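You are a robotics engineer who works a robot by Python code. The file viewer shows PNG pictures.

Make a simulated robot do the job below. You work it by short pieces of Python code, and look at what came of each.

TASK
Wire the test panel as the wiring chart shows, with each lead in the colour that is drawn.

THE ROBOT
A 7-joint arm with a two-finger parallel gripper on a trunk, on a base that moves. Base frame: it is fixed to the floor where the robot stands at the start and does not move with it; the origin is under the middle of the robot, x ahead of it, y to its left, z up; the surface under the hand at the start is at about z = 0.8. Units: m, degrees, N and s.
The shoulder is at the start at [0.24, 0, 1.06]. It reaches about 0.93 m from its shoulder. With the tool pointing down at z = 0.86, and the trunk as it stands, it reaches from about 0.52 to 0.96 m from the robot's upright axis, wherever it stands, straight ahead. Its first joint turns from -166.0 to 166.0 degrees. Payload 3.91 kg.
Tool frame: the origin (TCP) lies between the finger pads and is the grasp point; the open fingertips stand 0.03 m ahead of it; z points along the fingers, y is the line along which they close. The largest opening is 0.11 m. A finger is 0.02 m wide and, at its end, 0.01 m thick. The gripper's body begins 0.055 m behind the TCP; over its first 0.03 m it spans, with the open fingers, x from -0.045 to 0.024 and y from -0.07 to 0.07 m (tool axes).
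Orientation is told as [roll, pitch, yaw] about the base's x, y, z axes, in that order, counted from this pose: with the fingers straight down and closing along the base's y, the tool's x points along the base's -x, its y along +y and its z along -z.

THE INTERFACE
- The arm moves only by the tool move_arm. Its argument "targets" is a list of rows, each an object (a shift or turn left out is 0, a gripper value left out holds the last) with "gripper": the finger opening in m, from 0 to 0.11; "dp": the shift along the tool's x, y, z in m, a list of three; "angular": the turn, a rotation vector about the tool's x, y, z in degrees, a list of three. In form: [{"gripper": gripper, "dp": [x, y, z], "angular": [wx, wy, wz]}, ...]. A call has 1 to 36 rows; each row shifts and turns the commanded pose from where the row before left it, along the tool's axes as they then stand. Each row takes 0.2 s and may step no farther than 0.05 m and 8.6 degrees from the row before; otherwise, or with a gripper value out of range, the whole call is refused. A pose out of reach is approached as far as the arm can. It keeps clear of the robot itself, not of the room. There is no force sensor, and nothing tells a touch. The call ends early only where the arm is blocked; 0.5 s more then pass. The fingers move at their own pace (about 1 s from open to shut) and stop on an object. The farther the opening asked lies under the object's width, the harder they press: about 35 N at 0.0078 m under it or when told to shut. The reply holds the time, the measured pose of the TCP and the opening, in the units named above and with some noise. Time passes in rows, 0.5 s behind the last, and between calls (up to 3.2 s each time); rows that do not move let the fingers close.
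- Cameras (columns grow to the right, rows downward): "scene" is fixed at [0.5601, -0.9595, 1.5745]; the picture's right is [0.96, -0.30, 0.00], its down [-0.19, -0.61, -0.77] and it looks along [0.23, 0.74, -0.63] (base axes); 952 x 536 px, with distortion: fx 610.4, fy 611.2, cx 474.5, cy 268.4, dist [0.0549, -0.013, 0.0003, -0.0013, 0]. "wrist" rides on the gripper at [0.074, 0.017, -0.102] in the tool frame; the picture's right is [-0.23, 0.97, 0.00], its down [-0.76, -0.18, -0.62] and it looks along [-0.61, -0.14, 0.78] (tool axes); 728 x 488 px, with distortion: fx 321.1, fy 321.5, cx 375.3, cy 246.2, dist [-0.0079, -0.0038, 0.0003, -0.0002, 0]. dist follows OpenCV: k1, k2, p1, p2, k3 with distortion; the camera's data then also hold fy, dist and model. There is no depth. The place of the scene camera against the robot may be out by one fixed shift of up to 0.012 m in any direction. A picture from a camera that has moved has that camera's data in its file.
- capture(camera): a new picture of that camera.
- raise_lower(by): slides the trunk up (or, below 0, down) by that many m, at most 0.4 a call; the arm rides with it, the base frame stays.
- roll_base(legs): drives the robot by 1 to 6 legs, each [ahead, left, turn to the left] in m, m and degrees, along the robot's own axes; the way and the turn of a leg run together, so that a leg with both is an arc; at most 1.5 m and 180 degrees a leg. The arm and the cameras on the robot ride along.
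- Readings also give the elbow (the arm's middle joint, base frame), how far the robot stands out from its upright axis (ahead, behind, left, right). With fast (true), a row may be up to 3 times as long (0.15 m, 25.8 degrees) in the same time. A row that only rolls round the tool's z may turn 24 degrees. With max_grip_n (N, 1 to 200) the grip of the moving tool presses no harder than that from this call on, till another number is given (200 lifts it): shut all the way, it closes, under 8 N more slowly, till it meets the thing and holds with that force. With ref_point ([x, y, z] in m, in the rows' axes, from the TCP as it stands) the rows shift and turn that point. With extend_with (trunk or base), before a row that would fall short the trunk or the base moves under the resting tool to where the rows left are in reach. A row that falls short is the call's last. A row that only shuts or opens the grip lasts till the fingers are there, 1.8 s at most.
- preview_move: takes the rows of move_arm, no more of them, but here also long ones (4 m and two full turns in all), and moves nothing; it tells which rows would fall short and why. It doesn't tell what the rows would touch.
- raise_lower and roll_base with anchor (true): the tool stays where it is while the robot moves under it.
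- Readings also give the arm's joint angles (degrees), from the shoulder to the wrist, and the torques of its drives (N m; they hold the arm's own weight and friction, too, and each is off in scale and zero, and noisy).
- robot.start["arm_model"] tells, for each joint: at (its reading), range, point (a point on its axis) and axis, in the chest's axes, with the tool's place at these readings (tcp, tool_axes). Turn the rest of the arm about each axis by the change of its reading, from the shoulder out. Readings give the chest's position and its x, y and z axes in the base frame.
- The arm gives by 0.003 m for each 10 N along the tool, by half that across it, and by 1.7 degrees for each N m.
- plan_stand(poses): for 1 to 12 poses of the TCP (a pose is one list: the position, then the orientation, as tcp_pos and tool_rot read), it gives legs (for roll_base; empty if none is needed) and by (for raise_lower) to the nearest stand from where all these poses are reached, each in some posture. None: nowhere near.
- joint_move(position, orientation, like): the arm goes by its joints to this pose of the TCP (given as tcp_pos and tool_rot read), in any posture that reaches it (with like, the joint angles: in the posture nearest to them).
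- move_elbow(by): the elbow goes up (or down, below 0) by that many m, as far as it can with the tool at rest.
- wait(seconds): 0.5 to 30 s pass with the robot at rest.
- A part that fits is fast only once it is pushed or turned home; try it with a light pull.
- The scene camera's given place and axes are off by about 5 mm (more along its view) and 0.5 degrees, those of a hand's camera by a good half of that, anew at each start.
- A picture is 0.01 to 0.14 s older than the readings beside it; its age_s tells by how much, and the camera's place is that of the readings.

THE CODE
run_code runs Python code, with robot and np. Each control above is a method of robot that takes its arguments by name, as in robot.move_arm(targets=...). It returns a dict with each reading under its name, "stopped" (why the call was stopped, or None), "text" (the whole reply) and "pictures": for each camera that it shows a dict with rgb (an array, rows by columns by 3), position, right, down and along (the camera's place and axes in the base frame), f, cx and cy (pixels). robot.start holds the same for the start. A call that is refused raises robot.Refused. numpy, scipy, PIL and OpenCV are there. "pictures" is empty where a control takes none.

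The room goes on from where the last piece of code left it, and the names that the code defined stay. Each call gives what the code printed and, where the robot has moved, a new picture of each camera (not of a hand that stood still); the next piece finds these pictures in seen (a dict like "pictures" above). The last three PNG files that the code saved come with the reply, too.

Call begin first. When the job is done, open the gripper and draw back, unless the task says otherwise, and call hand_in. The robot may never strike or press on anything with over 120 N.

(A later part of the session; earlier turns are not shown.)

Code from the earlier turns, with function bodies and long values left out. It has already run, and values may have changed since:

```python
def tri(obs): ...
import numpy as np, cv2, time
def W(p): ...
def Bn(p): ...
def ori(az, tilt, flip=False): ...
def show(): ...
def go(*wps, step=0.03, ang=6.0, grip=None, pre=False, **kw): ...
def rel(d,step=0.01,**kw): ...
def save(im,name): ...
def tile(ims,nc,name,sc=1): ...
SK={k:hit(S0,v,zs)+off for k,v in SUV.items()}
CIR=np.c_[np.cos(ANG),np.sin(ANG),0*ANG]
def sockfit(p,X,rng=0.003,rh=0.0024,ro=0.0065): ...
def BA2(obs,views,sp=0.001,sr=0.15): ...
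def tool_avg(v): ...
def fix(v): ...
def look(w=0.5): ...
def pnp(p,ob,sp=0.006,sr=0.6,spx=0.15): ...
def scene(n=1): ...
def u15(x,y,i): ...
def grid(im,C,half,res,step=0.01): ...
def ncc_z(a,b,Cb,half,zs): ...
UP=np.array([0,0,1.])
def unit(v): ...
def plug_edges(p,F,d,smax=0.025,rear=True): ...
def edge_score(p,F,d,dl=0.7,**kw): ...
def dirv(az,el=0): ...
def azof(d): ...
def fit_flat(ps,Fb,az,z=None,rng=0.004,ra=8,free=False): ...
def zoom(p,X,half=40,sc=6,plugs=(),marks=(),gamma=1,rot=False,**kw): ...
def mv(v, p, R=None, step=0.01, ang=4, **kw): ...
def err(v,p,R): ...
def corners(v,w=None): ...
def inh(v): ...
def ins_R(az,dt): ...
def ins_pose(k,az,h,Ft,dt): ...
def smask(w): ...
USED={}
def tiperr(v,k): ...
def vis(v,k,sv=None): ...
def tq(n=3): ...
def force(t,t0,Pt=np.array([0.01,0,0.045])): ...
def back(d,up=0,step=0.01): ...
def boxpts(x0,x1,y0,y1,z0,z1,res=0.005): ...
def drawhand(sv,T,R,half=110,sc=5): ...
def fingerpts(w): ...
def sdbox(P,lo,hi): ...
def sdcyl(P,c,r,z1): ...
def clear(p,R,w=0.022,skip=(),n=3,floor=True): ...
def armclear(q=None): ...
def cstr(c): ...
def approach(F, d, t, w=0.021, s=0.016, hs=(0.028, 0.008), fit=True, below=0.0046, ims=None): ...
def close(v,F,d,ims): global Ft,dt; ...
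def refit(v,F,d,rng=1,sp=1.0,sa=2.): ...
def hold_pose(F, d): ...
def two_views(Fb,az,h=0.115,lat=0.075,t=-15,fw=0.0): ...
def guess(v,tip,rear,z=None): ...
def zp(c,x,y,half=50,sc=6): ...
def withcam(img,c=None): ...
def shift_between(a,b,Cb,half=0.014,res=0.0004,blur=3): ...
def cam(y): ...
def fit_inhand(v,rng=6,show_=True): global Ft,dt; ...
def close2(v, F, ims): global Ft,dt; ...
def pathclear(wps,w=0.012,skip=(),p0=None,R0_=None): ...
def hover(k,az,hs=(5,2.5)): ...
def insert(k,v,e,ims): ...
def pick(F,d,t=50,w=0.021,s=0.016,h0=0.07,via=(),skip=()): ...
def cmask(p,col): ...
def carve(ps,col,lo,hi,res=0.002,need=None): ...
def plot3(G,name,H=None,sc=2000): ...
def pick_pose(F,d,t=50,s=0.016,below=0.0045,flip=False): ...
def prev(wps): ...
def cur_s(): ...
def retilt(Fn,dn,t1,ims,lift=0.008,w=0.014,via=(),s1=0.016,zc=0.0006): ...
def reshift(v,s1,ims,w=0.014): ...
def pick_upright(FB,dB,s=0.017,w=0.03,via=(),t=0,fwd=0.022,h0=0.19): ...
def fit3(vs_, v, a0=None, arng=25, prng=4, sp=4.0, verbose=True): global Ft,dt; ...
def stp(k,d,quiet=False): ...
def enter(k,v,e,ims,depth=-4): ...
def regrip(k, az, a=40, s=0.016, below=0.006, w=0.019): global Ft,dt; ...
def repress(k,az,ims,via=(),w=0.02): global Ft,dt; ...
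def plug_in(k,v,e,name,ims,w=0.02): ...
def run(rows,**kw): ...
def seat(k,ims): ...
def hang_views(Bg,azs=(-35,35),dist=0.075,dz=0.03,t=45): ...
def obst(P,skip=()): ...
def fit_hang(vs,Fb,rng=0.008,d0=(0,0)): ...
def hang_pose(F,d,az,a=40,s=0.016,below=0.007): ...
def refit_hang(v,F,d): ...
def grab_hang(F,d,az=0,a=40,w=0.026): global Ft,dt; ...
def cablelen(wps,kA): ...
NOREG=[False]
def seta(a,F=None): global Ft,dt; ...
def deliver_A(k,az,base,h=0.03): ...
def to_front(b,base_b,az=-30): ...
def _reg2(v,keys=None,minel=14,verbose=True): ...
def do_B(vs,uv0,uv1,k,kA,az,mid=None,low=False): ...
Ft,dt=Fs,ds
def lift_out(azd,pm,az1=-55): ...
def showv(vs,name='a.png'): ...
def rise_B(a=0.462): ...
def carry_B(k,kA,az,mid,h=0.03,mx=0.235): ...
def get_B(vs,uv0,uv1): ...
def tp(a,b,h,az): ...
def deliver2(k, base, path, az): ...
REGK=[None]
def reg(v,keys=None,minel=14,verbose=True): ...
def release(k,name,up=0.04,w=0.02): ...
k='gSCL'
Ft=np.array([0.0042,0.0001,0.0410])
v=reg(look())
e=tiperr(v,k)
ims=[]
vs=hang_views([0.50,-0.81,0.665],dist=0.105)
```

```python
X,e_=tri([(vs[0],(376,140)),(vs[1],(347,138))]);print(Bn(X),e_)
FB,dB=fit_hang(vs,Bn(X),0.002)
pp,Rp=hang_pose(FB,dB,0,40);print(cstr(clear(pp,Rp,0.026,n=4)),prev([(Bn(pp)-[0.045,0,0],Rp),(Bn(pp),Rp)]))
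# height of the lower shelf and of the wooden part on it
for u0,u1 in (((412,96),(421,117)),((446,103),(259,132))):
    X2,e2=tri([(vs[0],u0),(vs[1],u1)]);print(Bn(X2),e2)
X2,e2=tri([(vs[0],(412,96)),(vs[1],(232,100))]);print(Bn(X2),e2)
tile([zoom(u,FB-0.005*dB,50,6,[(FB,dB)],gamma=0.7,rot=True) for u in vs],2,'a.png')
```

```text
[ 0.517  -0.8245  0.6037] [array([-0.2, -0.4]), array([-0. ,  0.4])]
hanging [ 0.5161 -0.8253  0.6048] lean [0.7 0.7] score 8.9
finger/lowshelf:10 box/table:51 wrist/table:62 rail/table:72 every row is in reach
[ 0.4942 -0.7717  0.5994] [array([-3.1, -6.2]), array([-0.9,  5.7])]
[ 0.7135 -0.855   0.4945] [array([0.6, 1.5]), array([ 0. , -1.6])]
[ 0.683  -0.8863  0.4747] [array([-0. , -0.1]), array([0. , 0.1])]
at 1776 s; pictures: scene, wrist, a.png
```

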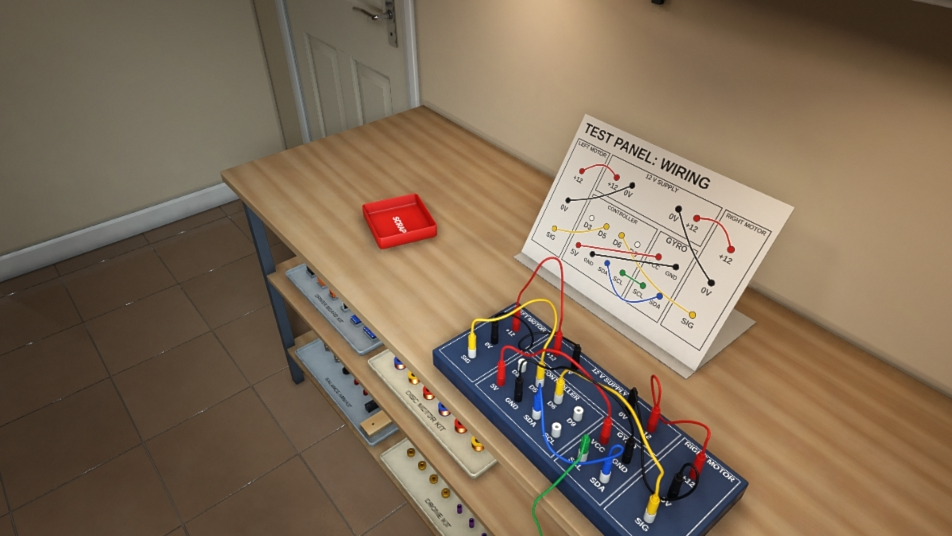

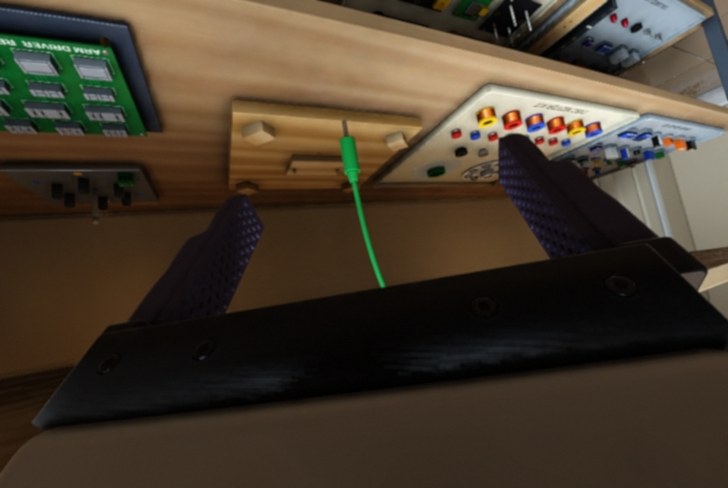

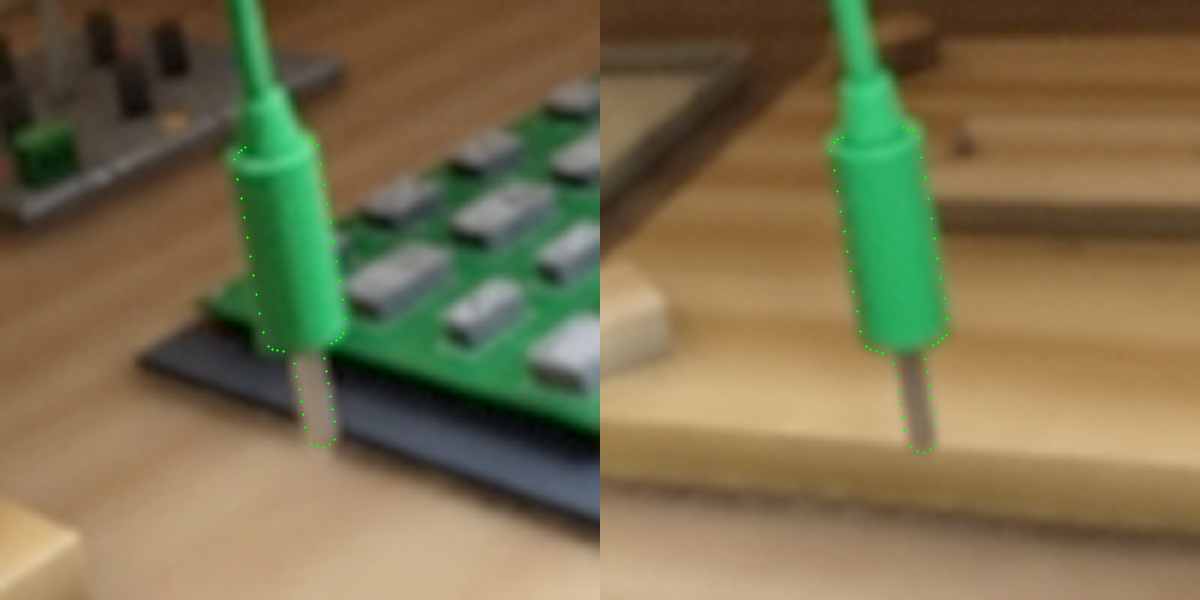

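```python
v,ims=grab_hang(FB,dB);show();print(armclear())
ims.append(fit_inhand(v,4));tile(ims,3,'b.png')
rise_B();v=look();tile([fit_inhand(v,3),zoom(scene(),W([0.53,-0.81,0.88]),100,3)],2,'a.png')
```

```text
grasp finger/lowshelf:10 box/table:51 wrist/table:62
path: finger/lowshelf:42
  refit [-0.4  0.4] score 8.6
err mm [0.4 0.4 0.7] deg [-0.02  0.16 -0.12] w 0.026 tq [-0.06, 10.7, -3.63, 7.53, 0.59, 0.45, -0.07]
  refit [ 0.2 -0.7] score 10.8
width 0.0104
  inhand fit [-0.08  0.15 -0.45] score 10.3 Ft [0.0058 0.0001 0.0375] a 39.8 s 15.9 below 7.4
t 1784.4 tcp(b) [ 0.4965 -0.8239  0.6376] z [ 0.65   0.008 -0.76 ] x [-0.76   0.009 -0.649] w 0.0104 q [-35.1, 29.3, 78.1, 80.7, 1.3, -58.4, -48.9] base [-0.332 -0.685] -0.1 chest z 1.1493
[(92, 'table'), (120, 'panel')]
  inhand fit [ 0.    0.15 -0.46] score 10.3 Ft [0.0058 0.0001 0.0375] a 39.8 s 15.9 below 7.4
path: finger/lowshelf:24 finger/lowshelf:54 finger/table:22
t 1791.7 tcp(b) [ 0.4603 -0.8245  0.9408] z [ 0.65   0.008 -0.76 ] x [-0.76   0.009 -0.649] w 0.0104 q [-39.7, 81.4, 93.3, 115.3, -41.2, -81.9, -78.2] base [-0.332 -0.685] -0.1 chest z 1.152
[ 0.2047 -0.4842  1.0961]
  inhand fit [-0.05  0.28 -0.98] score 8.1 Ft [0.0058 0.0001 0.0374] a 39.8 s 15.8 below 7.4
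at 1792 s; pictures: scene, wrist, b.png, a.png
```

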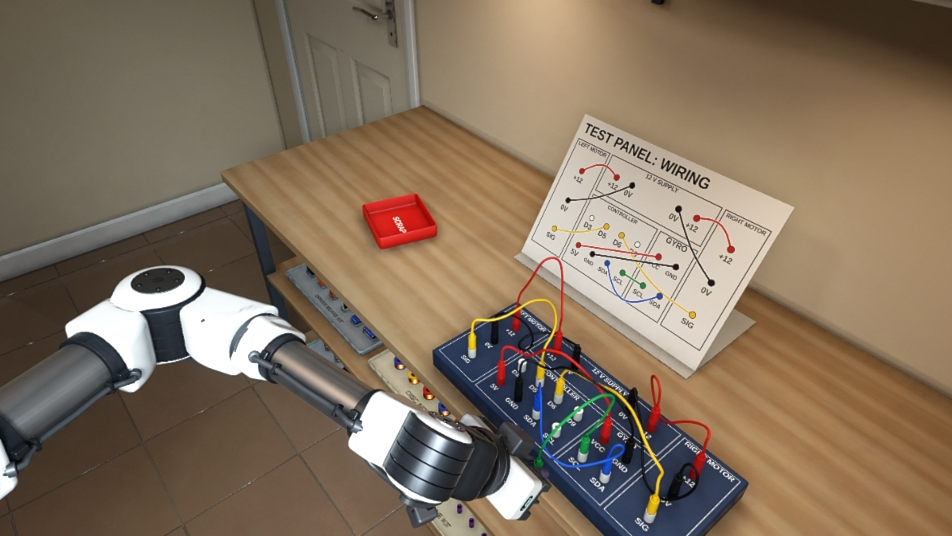

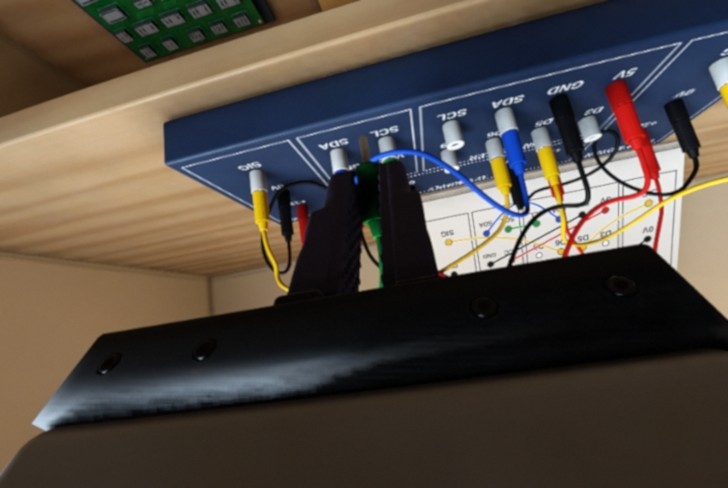

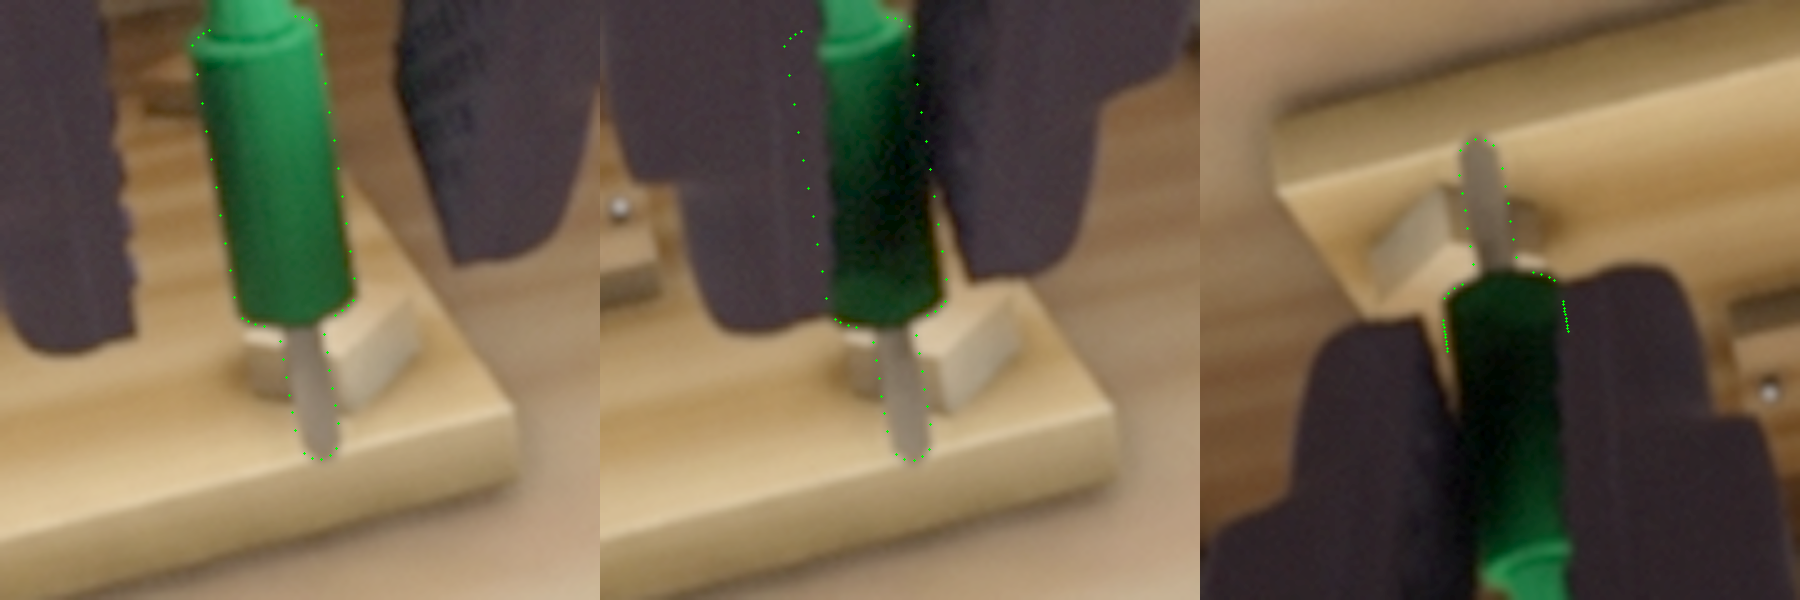

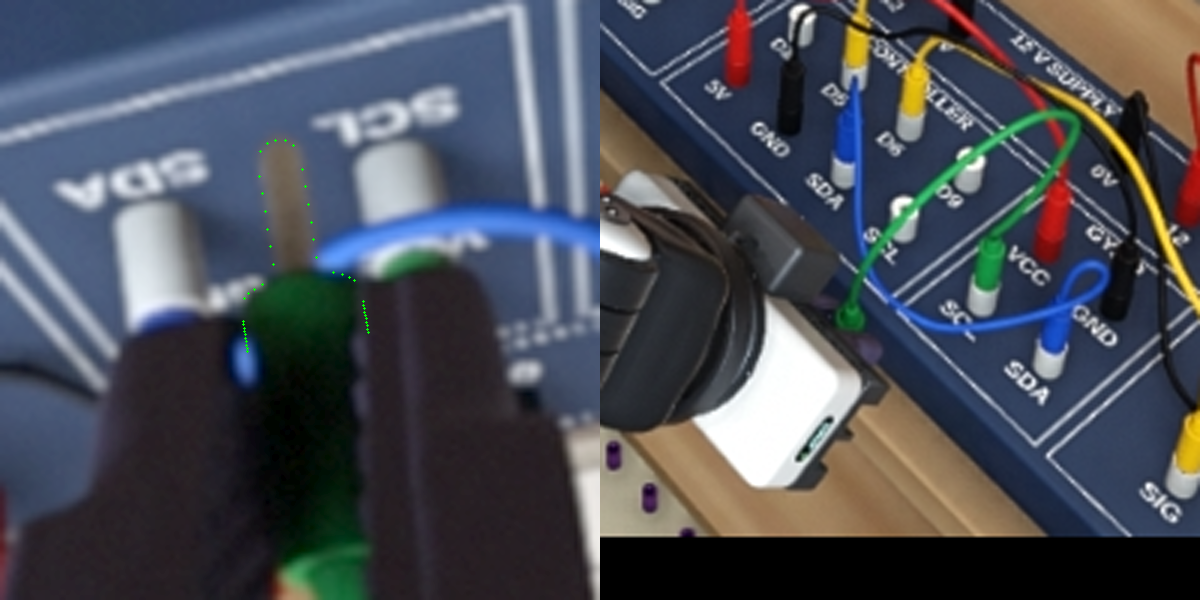

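```python
k='SCL';az=3;s=Bn(SK[k])
wps=[tp(0.48,-0.785,0.075,az),tp(0.555,-0.772,0.075,az),tp(s[0]+0.002,s[1],0.072,az),tp(s[0]+0.001,s[1],0.04,az),tp(s[0],s[1],0.014,az)]
t=prev(wps);print(t,cstr(clear(*ins_pose(k,az,-0.016,Ft,dt),0.02,skip=[k])))
if pathclear(wps)<5 or 'short' in t: raise Exception('path')
go(*wps[:3],step=0.008);u1=look();s1=scene()
go(*wps[3:],step=0.005);u2=look();s2=scene();show()
tile([zoom(u,inh(u)[0],150,2,rot=True,gamma=0.7) for u in (u1,u2)]+[zoom(s_,W([0.57,-0.78,0.90]),100,3) for s_ in (s1,s2)],2,'a.png')
```

```text
every row is in reach finger/SDA:11 finger/gSCL:20 finger/panel:21
path: finger/gSCL:100 finger/gSCL:72 finger/SDA:61 finger/SDA:34 finger/SDA:21
t 1800.8 tcp(b) [ 0.5605 -0.7679  0.9199] z [ 0.643  0.038 -0.765] x [-0.764 -0.041 -0.644] w 0.0103 q [-38.7, 80.3, 91.6, 96.4, -43.6, -71.7, -67.4] base [-0.332 -0.685] -0.1 chest z 1.1482
at 1801 s; pictures: scene, wrist, a.png
```

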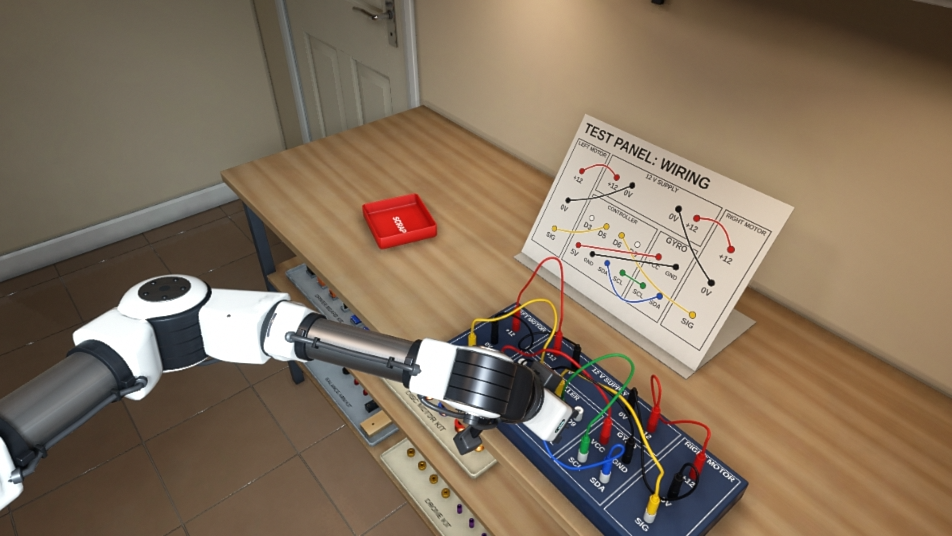

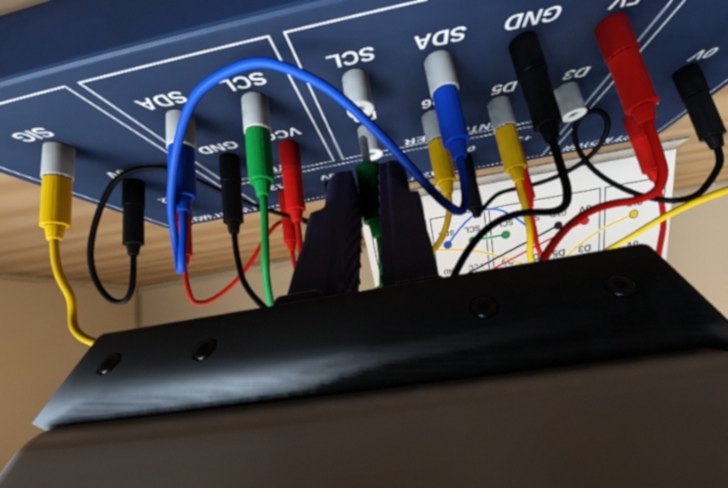

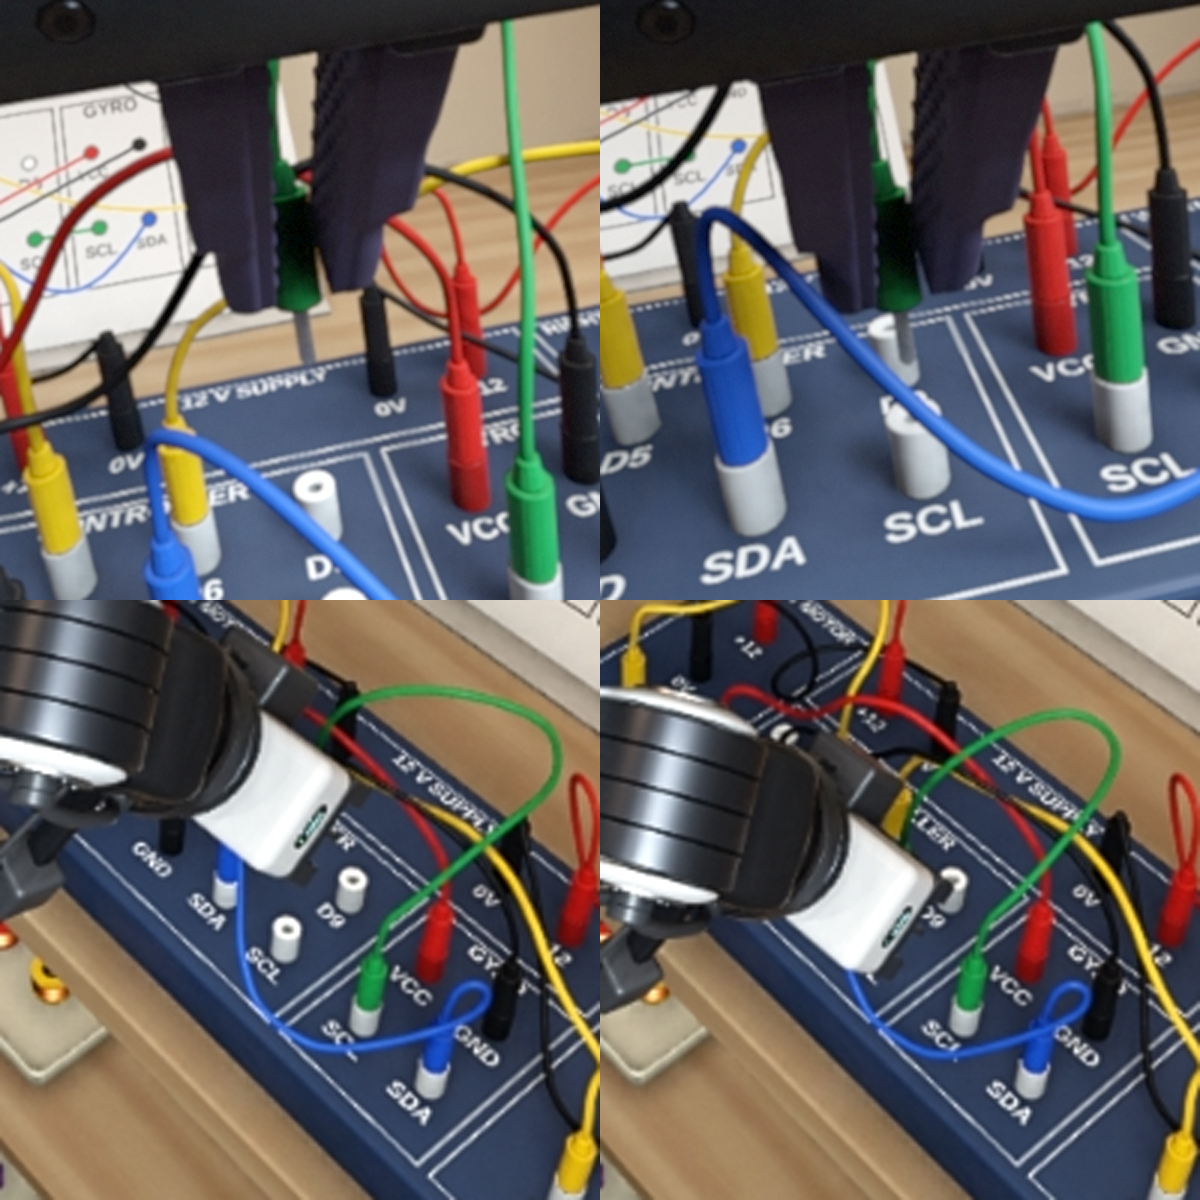

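```python
NOREG[0]=True
v,e=hover(k,az)
tile(vis(v,k)+[zoom(v,SK['SDA'],50,6,marks=[SK['SDA']+0.0065*CIR],rot=True,gamma=0.6)],3,'a.png')
```

```text
tip-socket mm [-1.03 -0.2  13.02] lean [-0.07 -0.15] tq [-0.28, 16.78, -8.56, 1.63, 0.65, 0.29, -0.07]
tip-socket mm [0.27 0.62 3.82] lean [-0.14 -0.21] tq [-0.16, 16.72, -8.58, 1.65, 0.68, 0.27, -0.08]
tip-socket mm [ 0.32 -0.09  2.18] lean [-0.1  -0.14] tq [-0.12, 16.71, -8.71, 1.62, 0.68, 0.29, -0.04]
at 1805 s; pictures: scene, wrist, a.png
```

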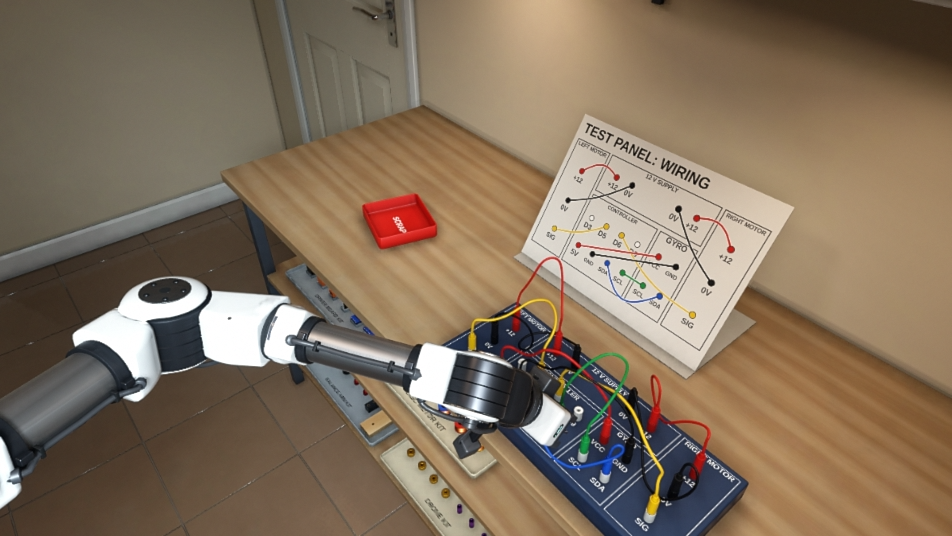

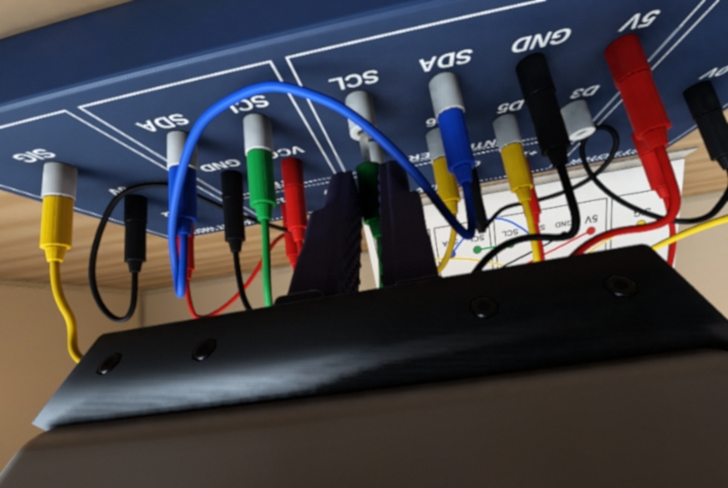

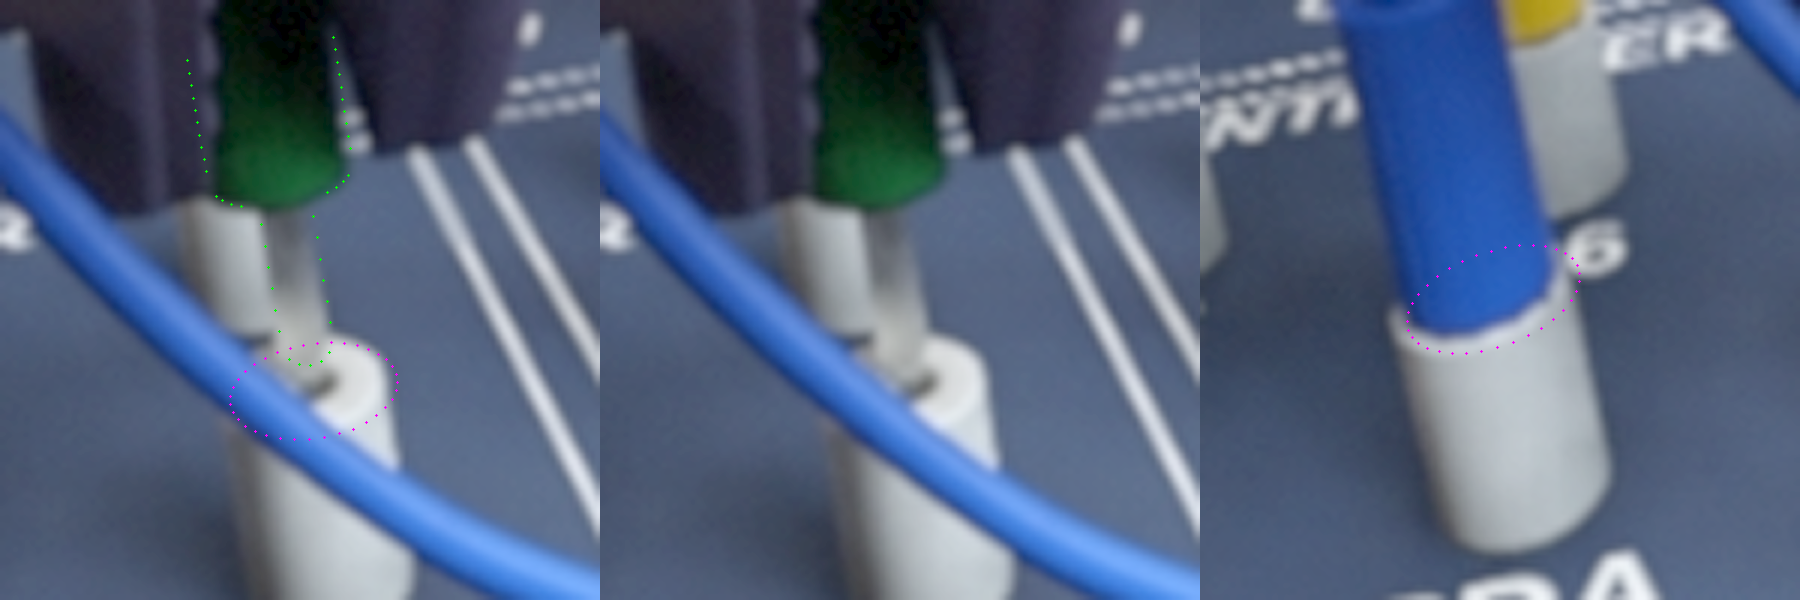

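```python
SK0=SK[k].copy();SK[k]=SK0+W([0,0.0005,0]);e=tiperr(v,k)
ims=[];ok=plug_in(k,v,e,'green',ims,w=0.019)
SK[k]=SK0;NOREG[0]=False
tile(ims,3,'a.png');show()
```

```text
tip-socket mm [ 0.32 -0.59  2.18] lean [-0.1  -0.14] tq [-0.12, 16.71, -8.71, 1.62, 0.68, 0.29, -0.04]
  e [-0.2 -0.5  0. ] F [-0.1 -0.  -0. ]
  e [-0.9 -0.4 -3.1] F [-2.5 -0.7  2. ]
  pushed: e [ -1.2  -0.7 -14.8] F [-0.1  0.3 19.7]
  pull test: moved 0.7 mm at -3.3 N
  pressed: e [ -1.3  -0.8 -14.4] F [-0.5  0.5 13.4]
seated True
t 1835.1 tcp(b) [ 0.4834 -0.771   0.9552] z [ 0.637  0.033 -0.771] x [-0.77  -0.038 -0.637] w 0.0193 q [-45.3, 82.3, 90.2, 113.2, -45.3, -80.0, -73.0] base [-0.332 -0.685] -0.1 chest z 1.1464
at 1835 s; pictures: scene, wrist, a.png
```

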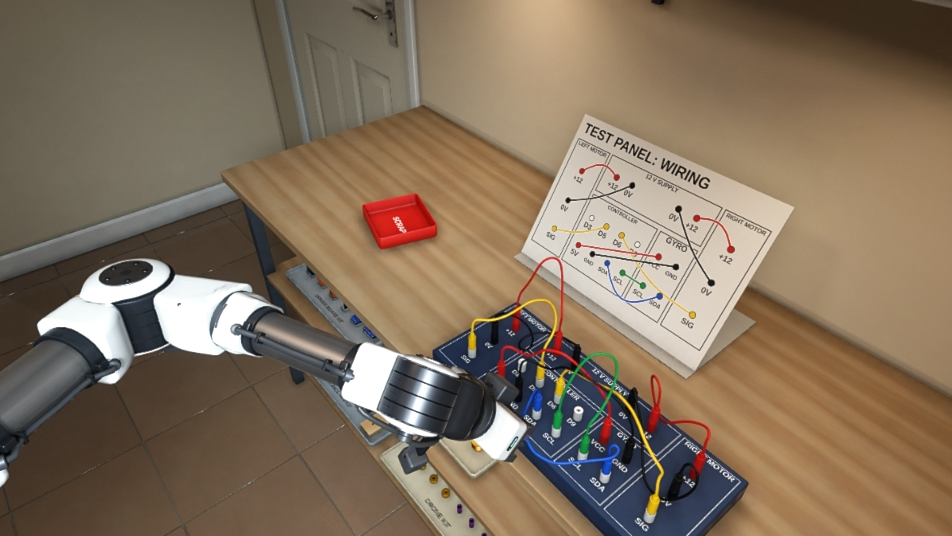

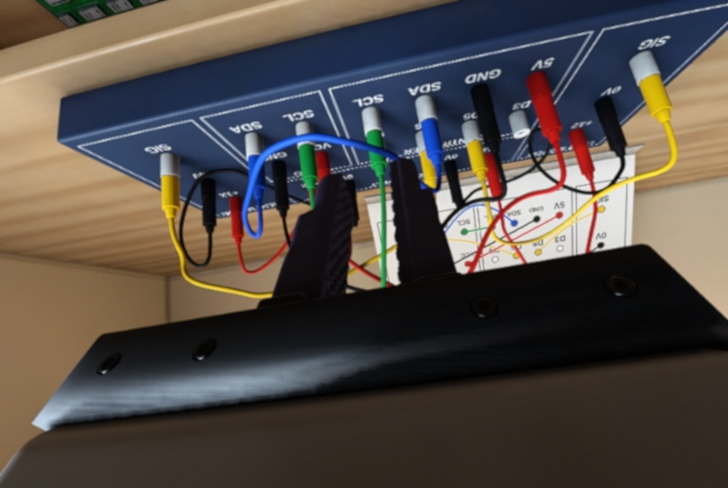

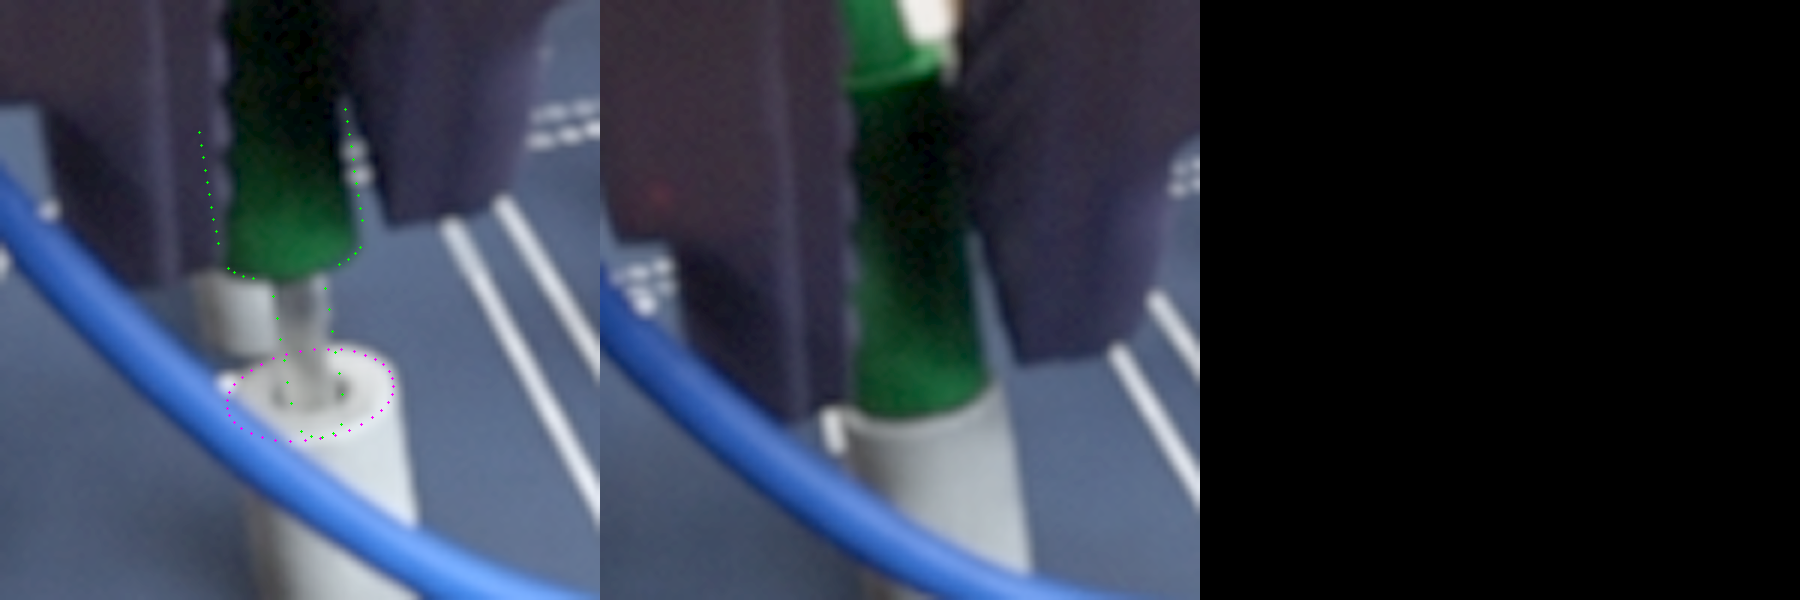

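```python
FV=[]
go(([0.45,-0.77,0.95],ori(0,45)),grip=0.11,step=0.02)
for b,a_ in ((-0.58,-10),(-0.65,-10),(-0.72,0),(-0.79,0),(-0.86,0),(-0.92,0),(-0.98,25)):
    w_=[([0.465,b,0.925],ori(a_,50))]
    if pathclear(w_,0.11)<25 or 'short' in prev(w_): raise Exception('p')
    go(*w_,step=0.02);FV.append(look())
tile([u['rgb'][::-1,::-1][200:] for u in FV],2,'b.png')
def seam(u,kk,half=0.02):
    dist=np.linalg.norm(u['position']-SK[kk]);h=int(321*half/dist)+1
    im=zoom(u,SK[kk]+0.006*UP,h,6,rot=True,gamma=0.6);im=cv2.resize(im,(300,300),interpolation=cv2.INTER_CUBIC)
    cv2.putText(im,kk,(4,18),0,0.6,(255,255,255),2);return im
best={'LSIG':0,'V5':1,'GND':1,'SDA':2,'SCL':3,'gSCL':4,'gSDA':5,'RSIG':5,'L0':1,'D5':0,'D6':1,'VCC':3,'gGND':6,'R0':4,'L12':1,'S12L':0,'S0L':3,'S0R':3,'S12R':6,'R12':4}
tile([seam(FV[i],kk) for kk,i in best.items()],5,'a.png')
```

```text
path: finger/panel:75
path: finger/panel:75
path: finger/panel:75
path: finger/panel:82
path: finger/panel:82
path: finger/panel:81
path: finger/panel:77
at 1850 s; pictures: scene, wrist, b.png, a.png
```

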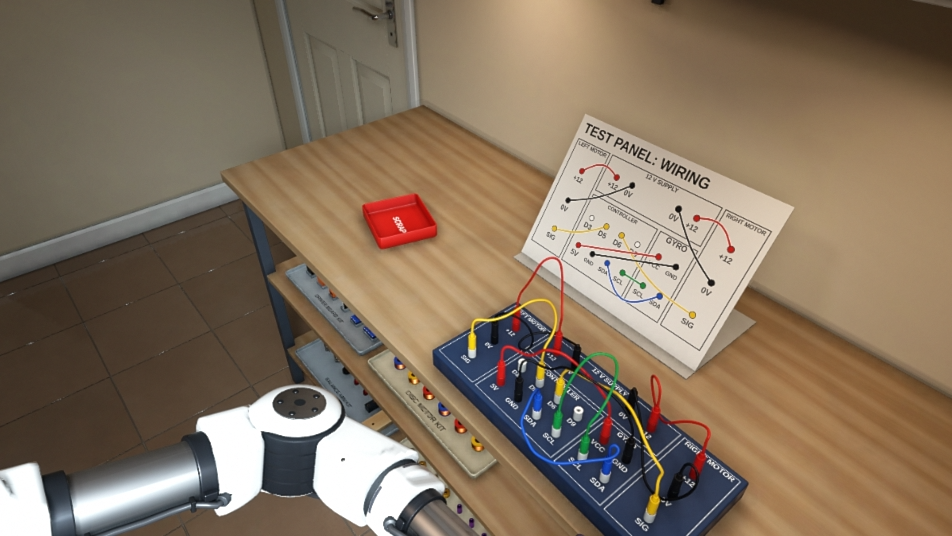

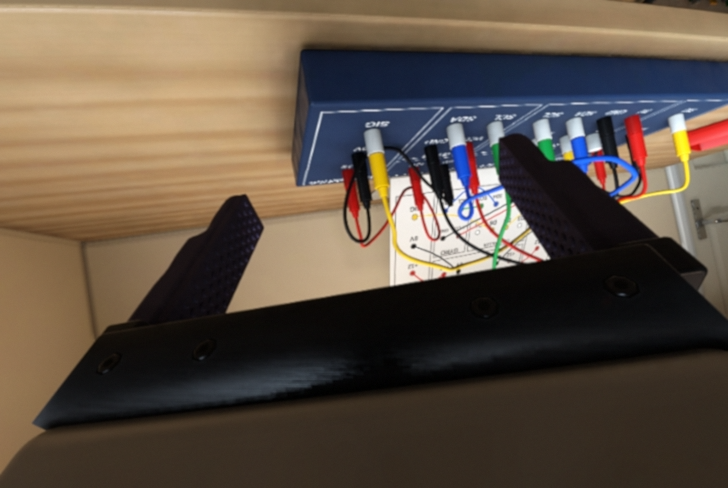

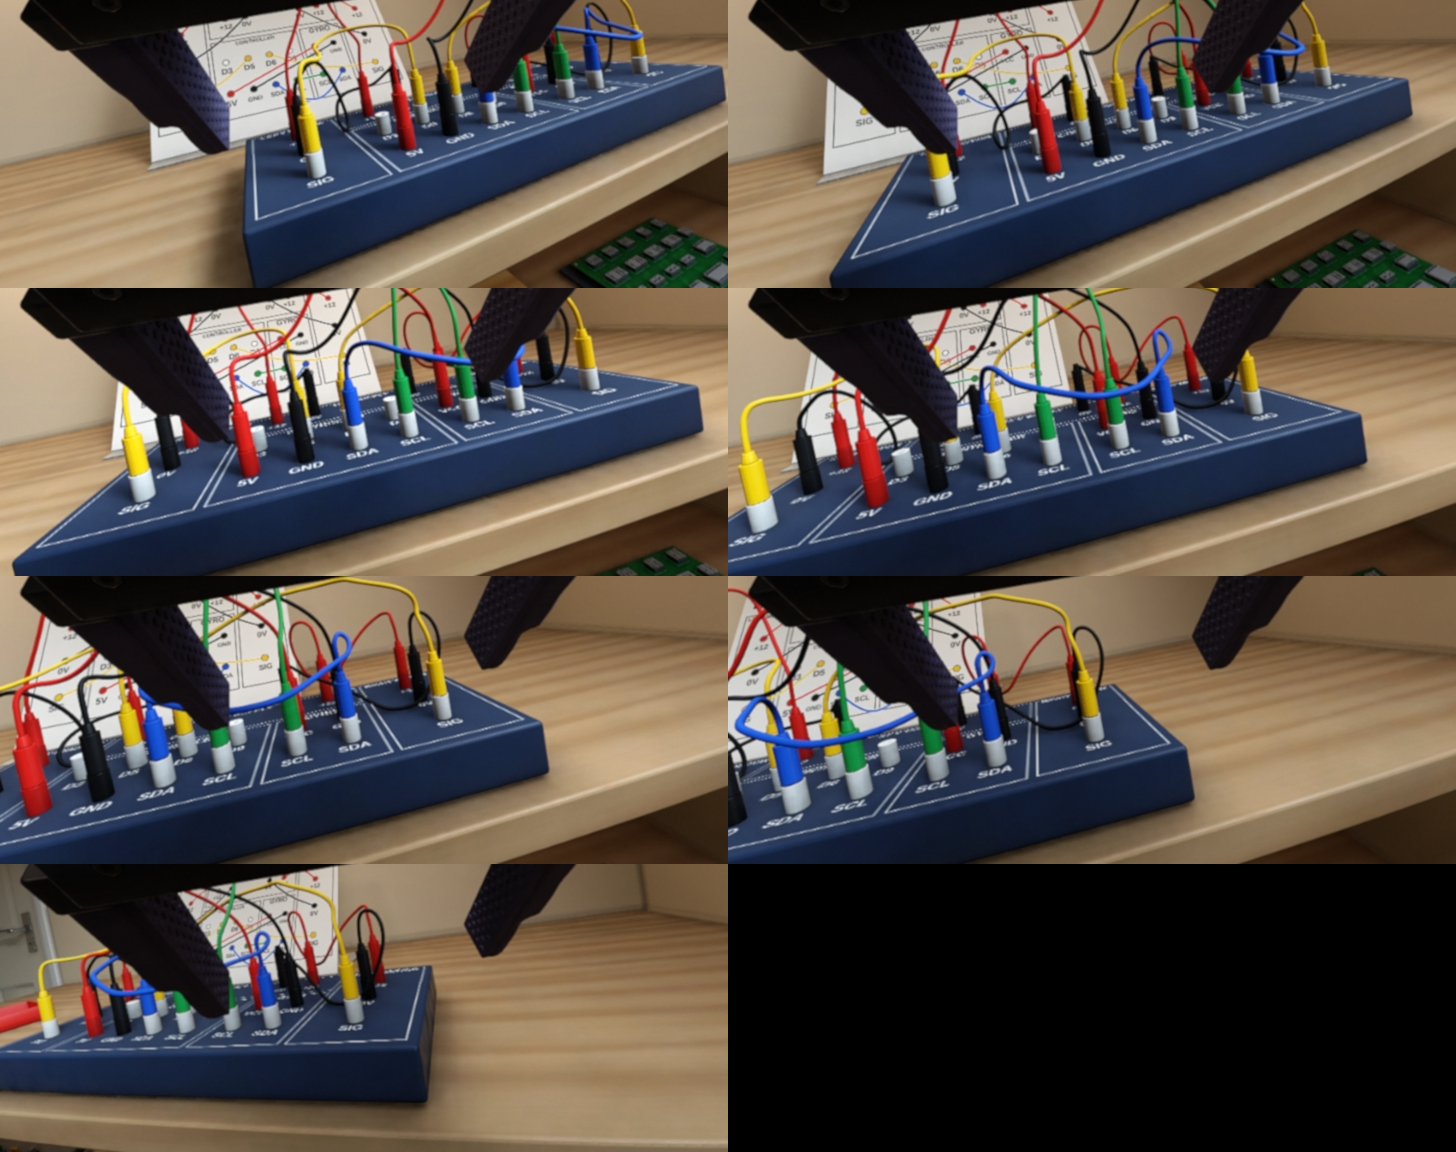

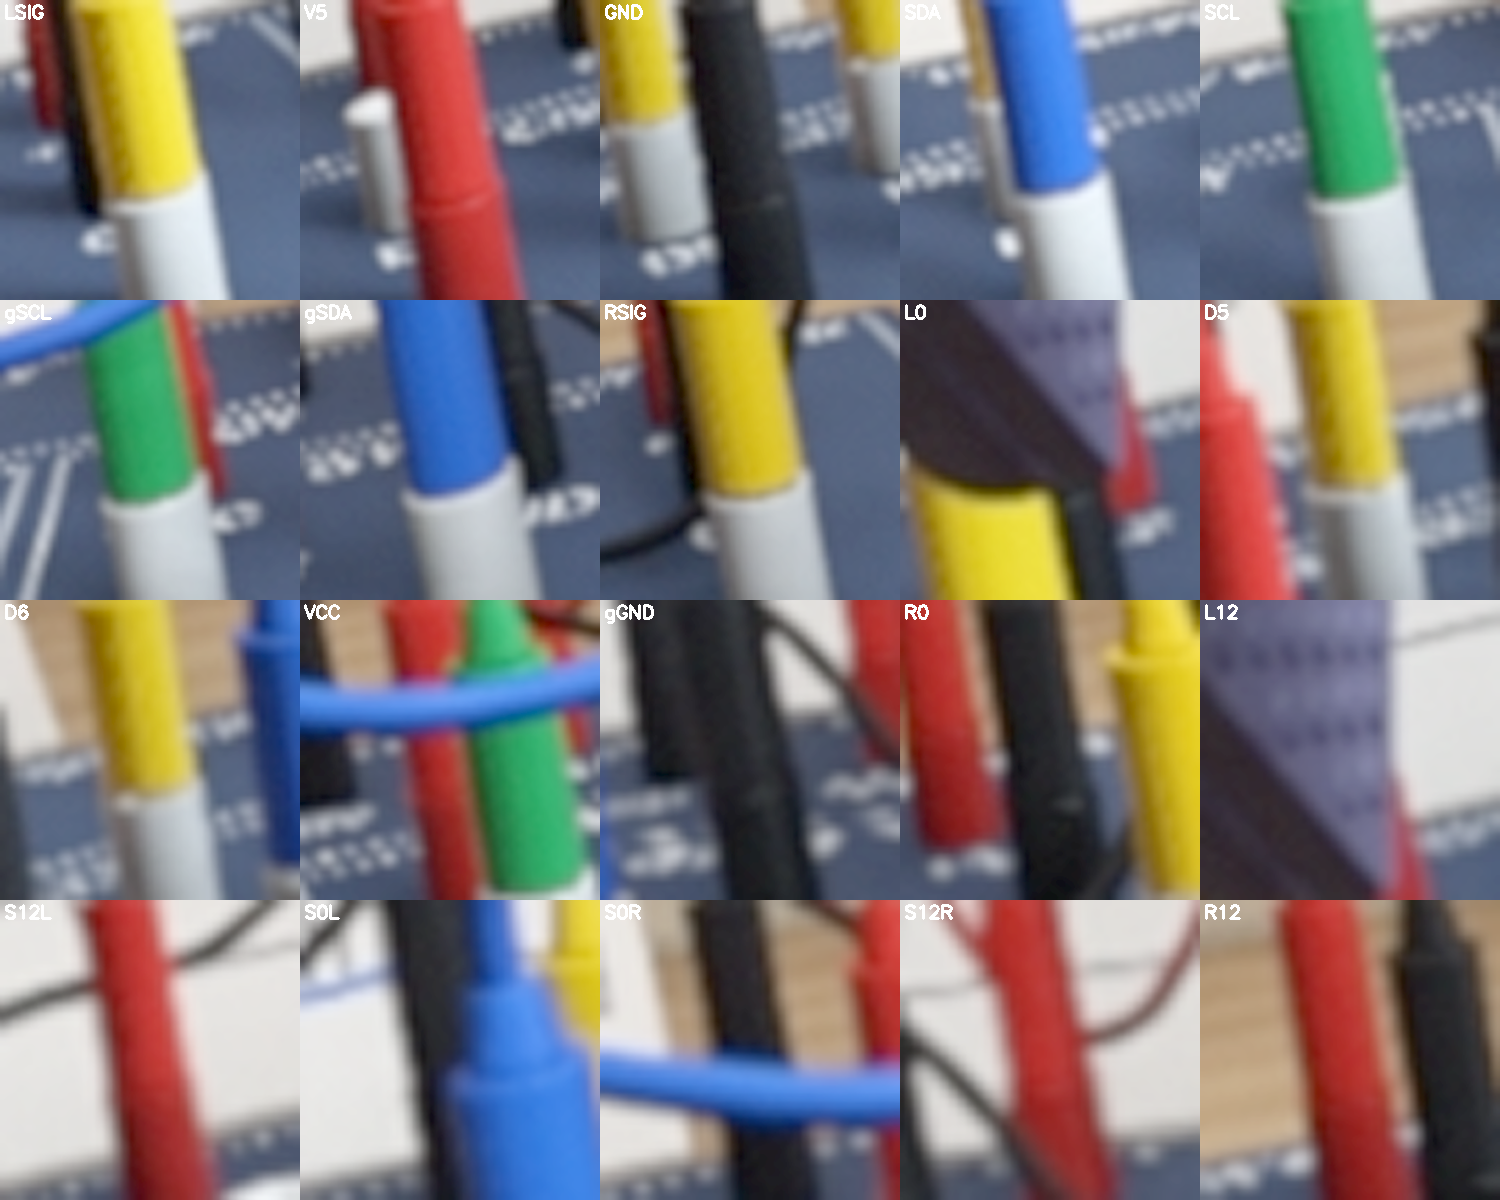

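```python
tile([seam(FV[i],kk) for kk,i in (('L0',2),('L0',3),('L12',3),('L12',2),('VCC',2),('S0L',2),('S0L',1),('S0R',2),('S0R',1),('S12R',4),('S12L',2),('gGND',3),('gGND',5),('R0',2),('R12',3))],5,'a.png')
go(([0.45,-0.85,0.97],ori(0,45)),([0.47,-0.66,1.12],ori(0,40)),step=0.025)
w_=[([0.56,-0.62,1.14],ori(0,45))];pathclear(w_,0.11);go(*w_,step=0.02)
sv=scene(4);u=look()
src=np.float32([[586,114],[794,206],[697,367],[521,251]]);dst=np.float32([[0,0],[1100,0],[1100,780],[0,780]])
ch=cv2.warpPerspective(sv['rgb'],cv2.getPerspectiveTransform(src,dst),(1100,780),flags=cv2.INTER_CUBIC)
save(ch,'b.png')
save(cv2.resize(sv['rgb'][240:536,420:760],None,fx=4,fy=4,interpolation=cv2.INTER_CUBIC),'c.png')
print(USED)
```

```text
path: finger/GND:218
{'L0': 'black3', 'S0L': 'black3', 'S12L': 'red3', 'L12': 'red3', 'R0': 'black2', 'S0R': 'black2', 'R12': 'red1', 'S12R': 'red1', 'LSIG': 'yellow1', 'D5': 'yellow1', 'RSIG': 'yellow2', 'D6': 'yellow2', 'V5': 'red2', 'VCC': 'red2', 'GND': 'black1', 'gGND': 'black1', 'gSDA': 'blue', 'SDA': 'blue', 'gSCL': 'green', 'SCL': 'green'}
at 1856 s; pictures: scene, wrist, a.png, b.png, c.png
```

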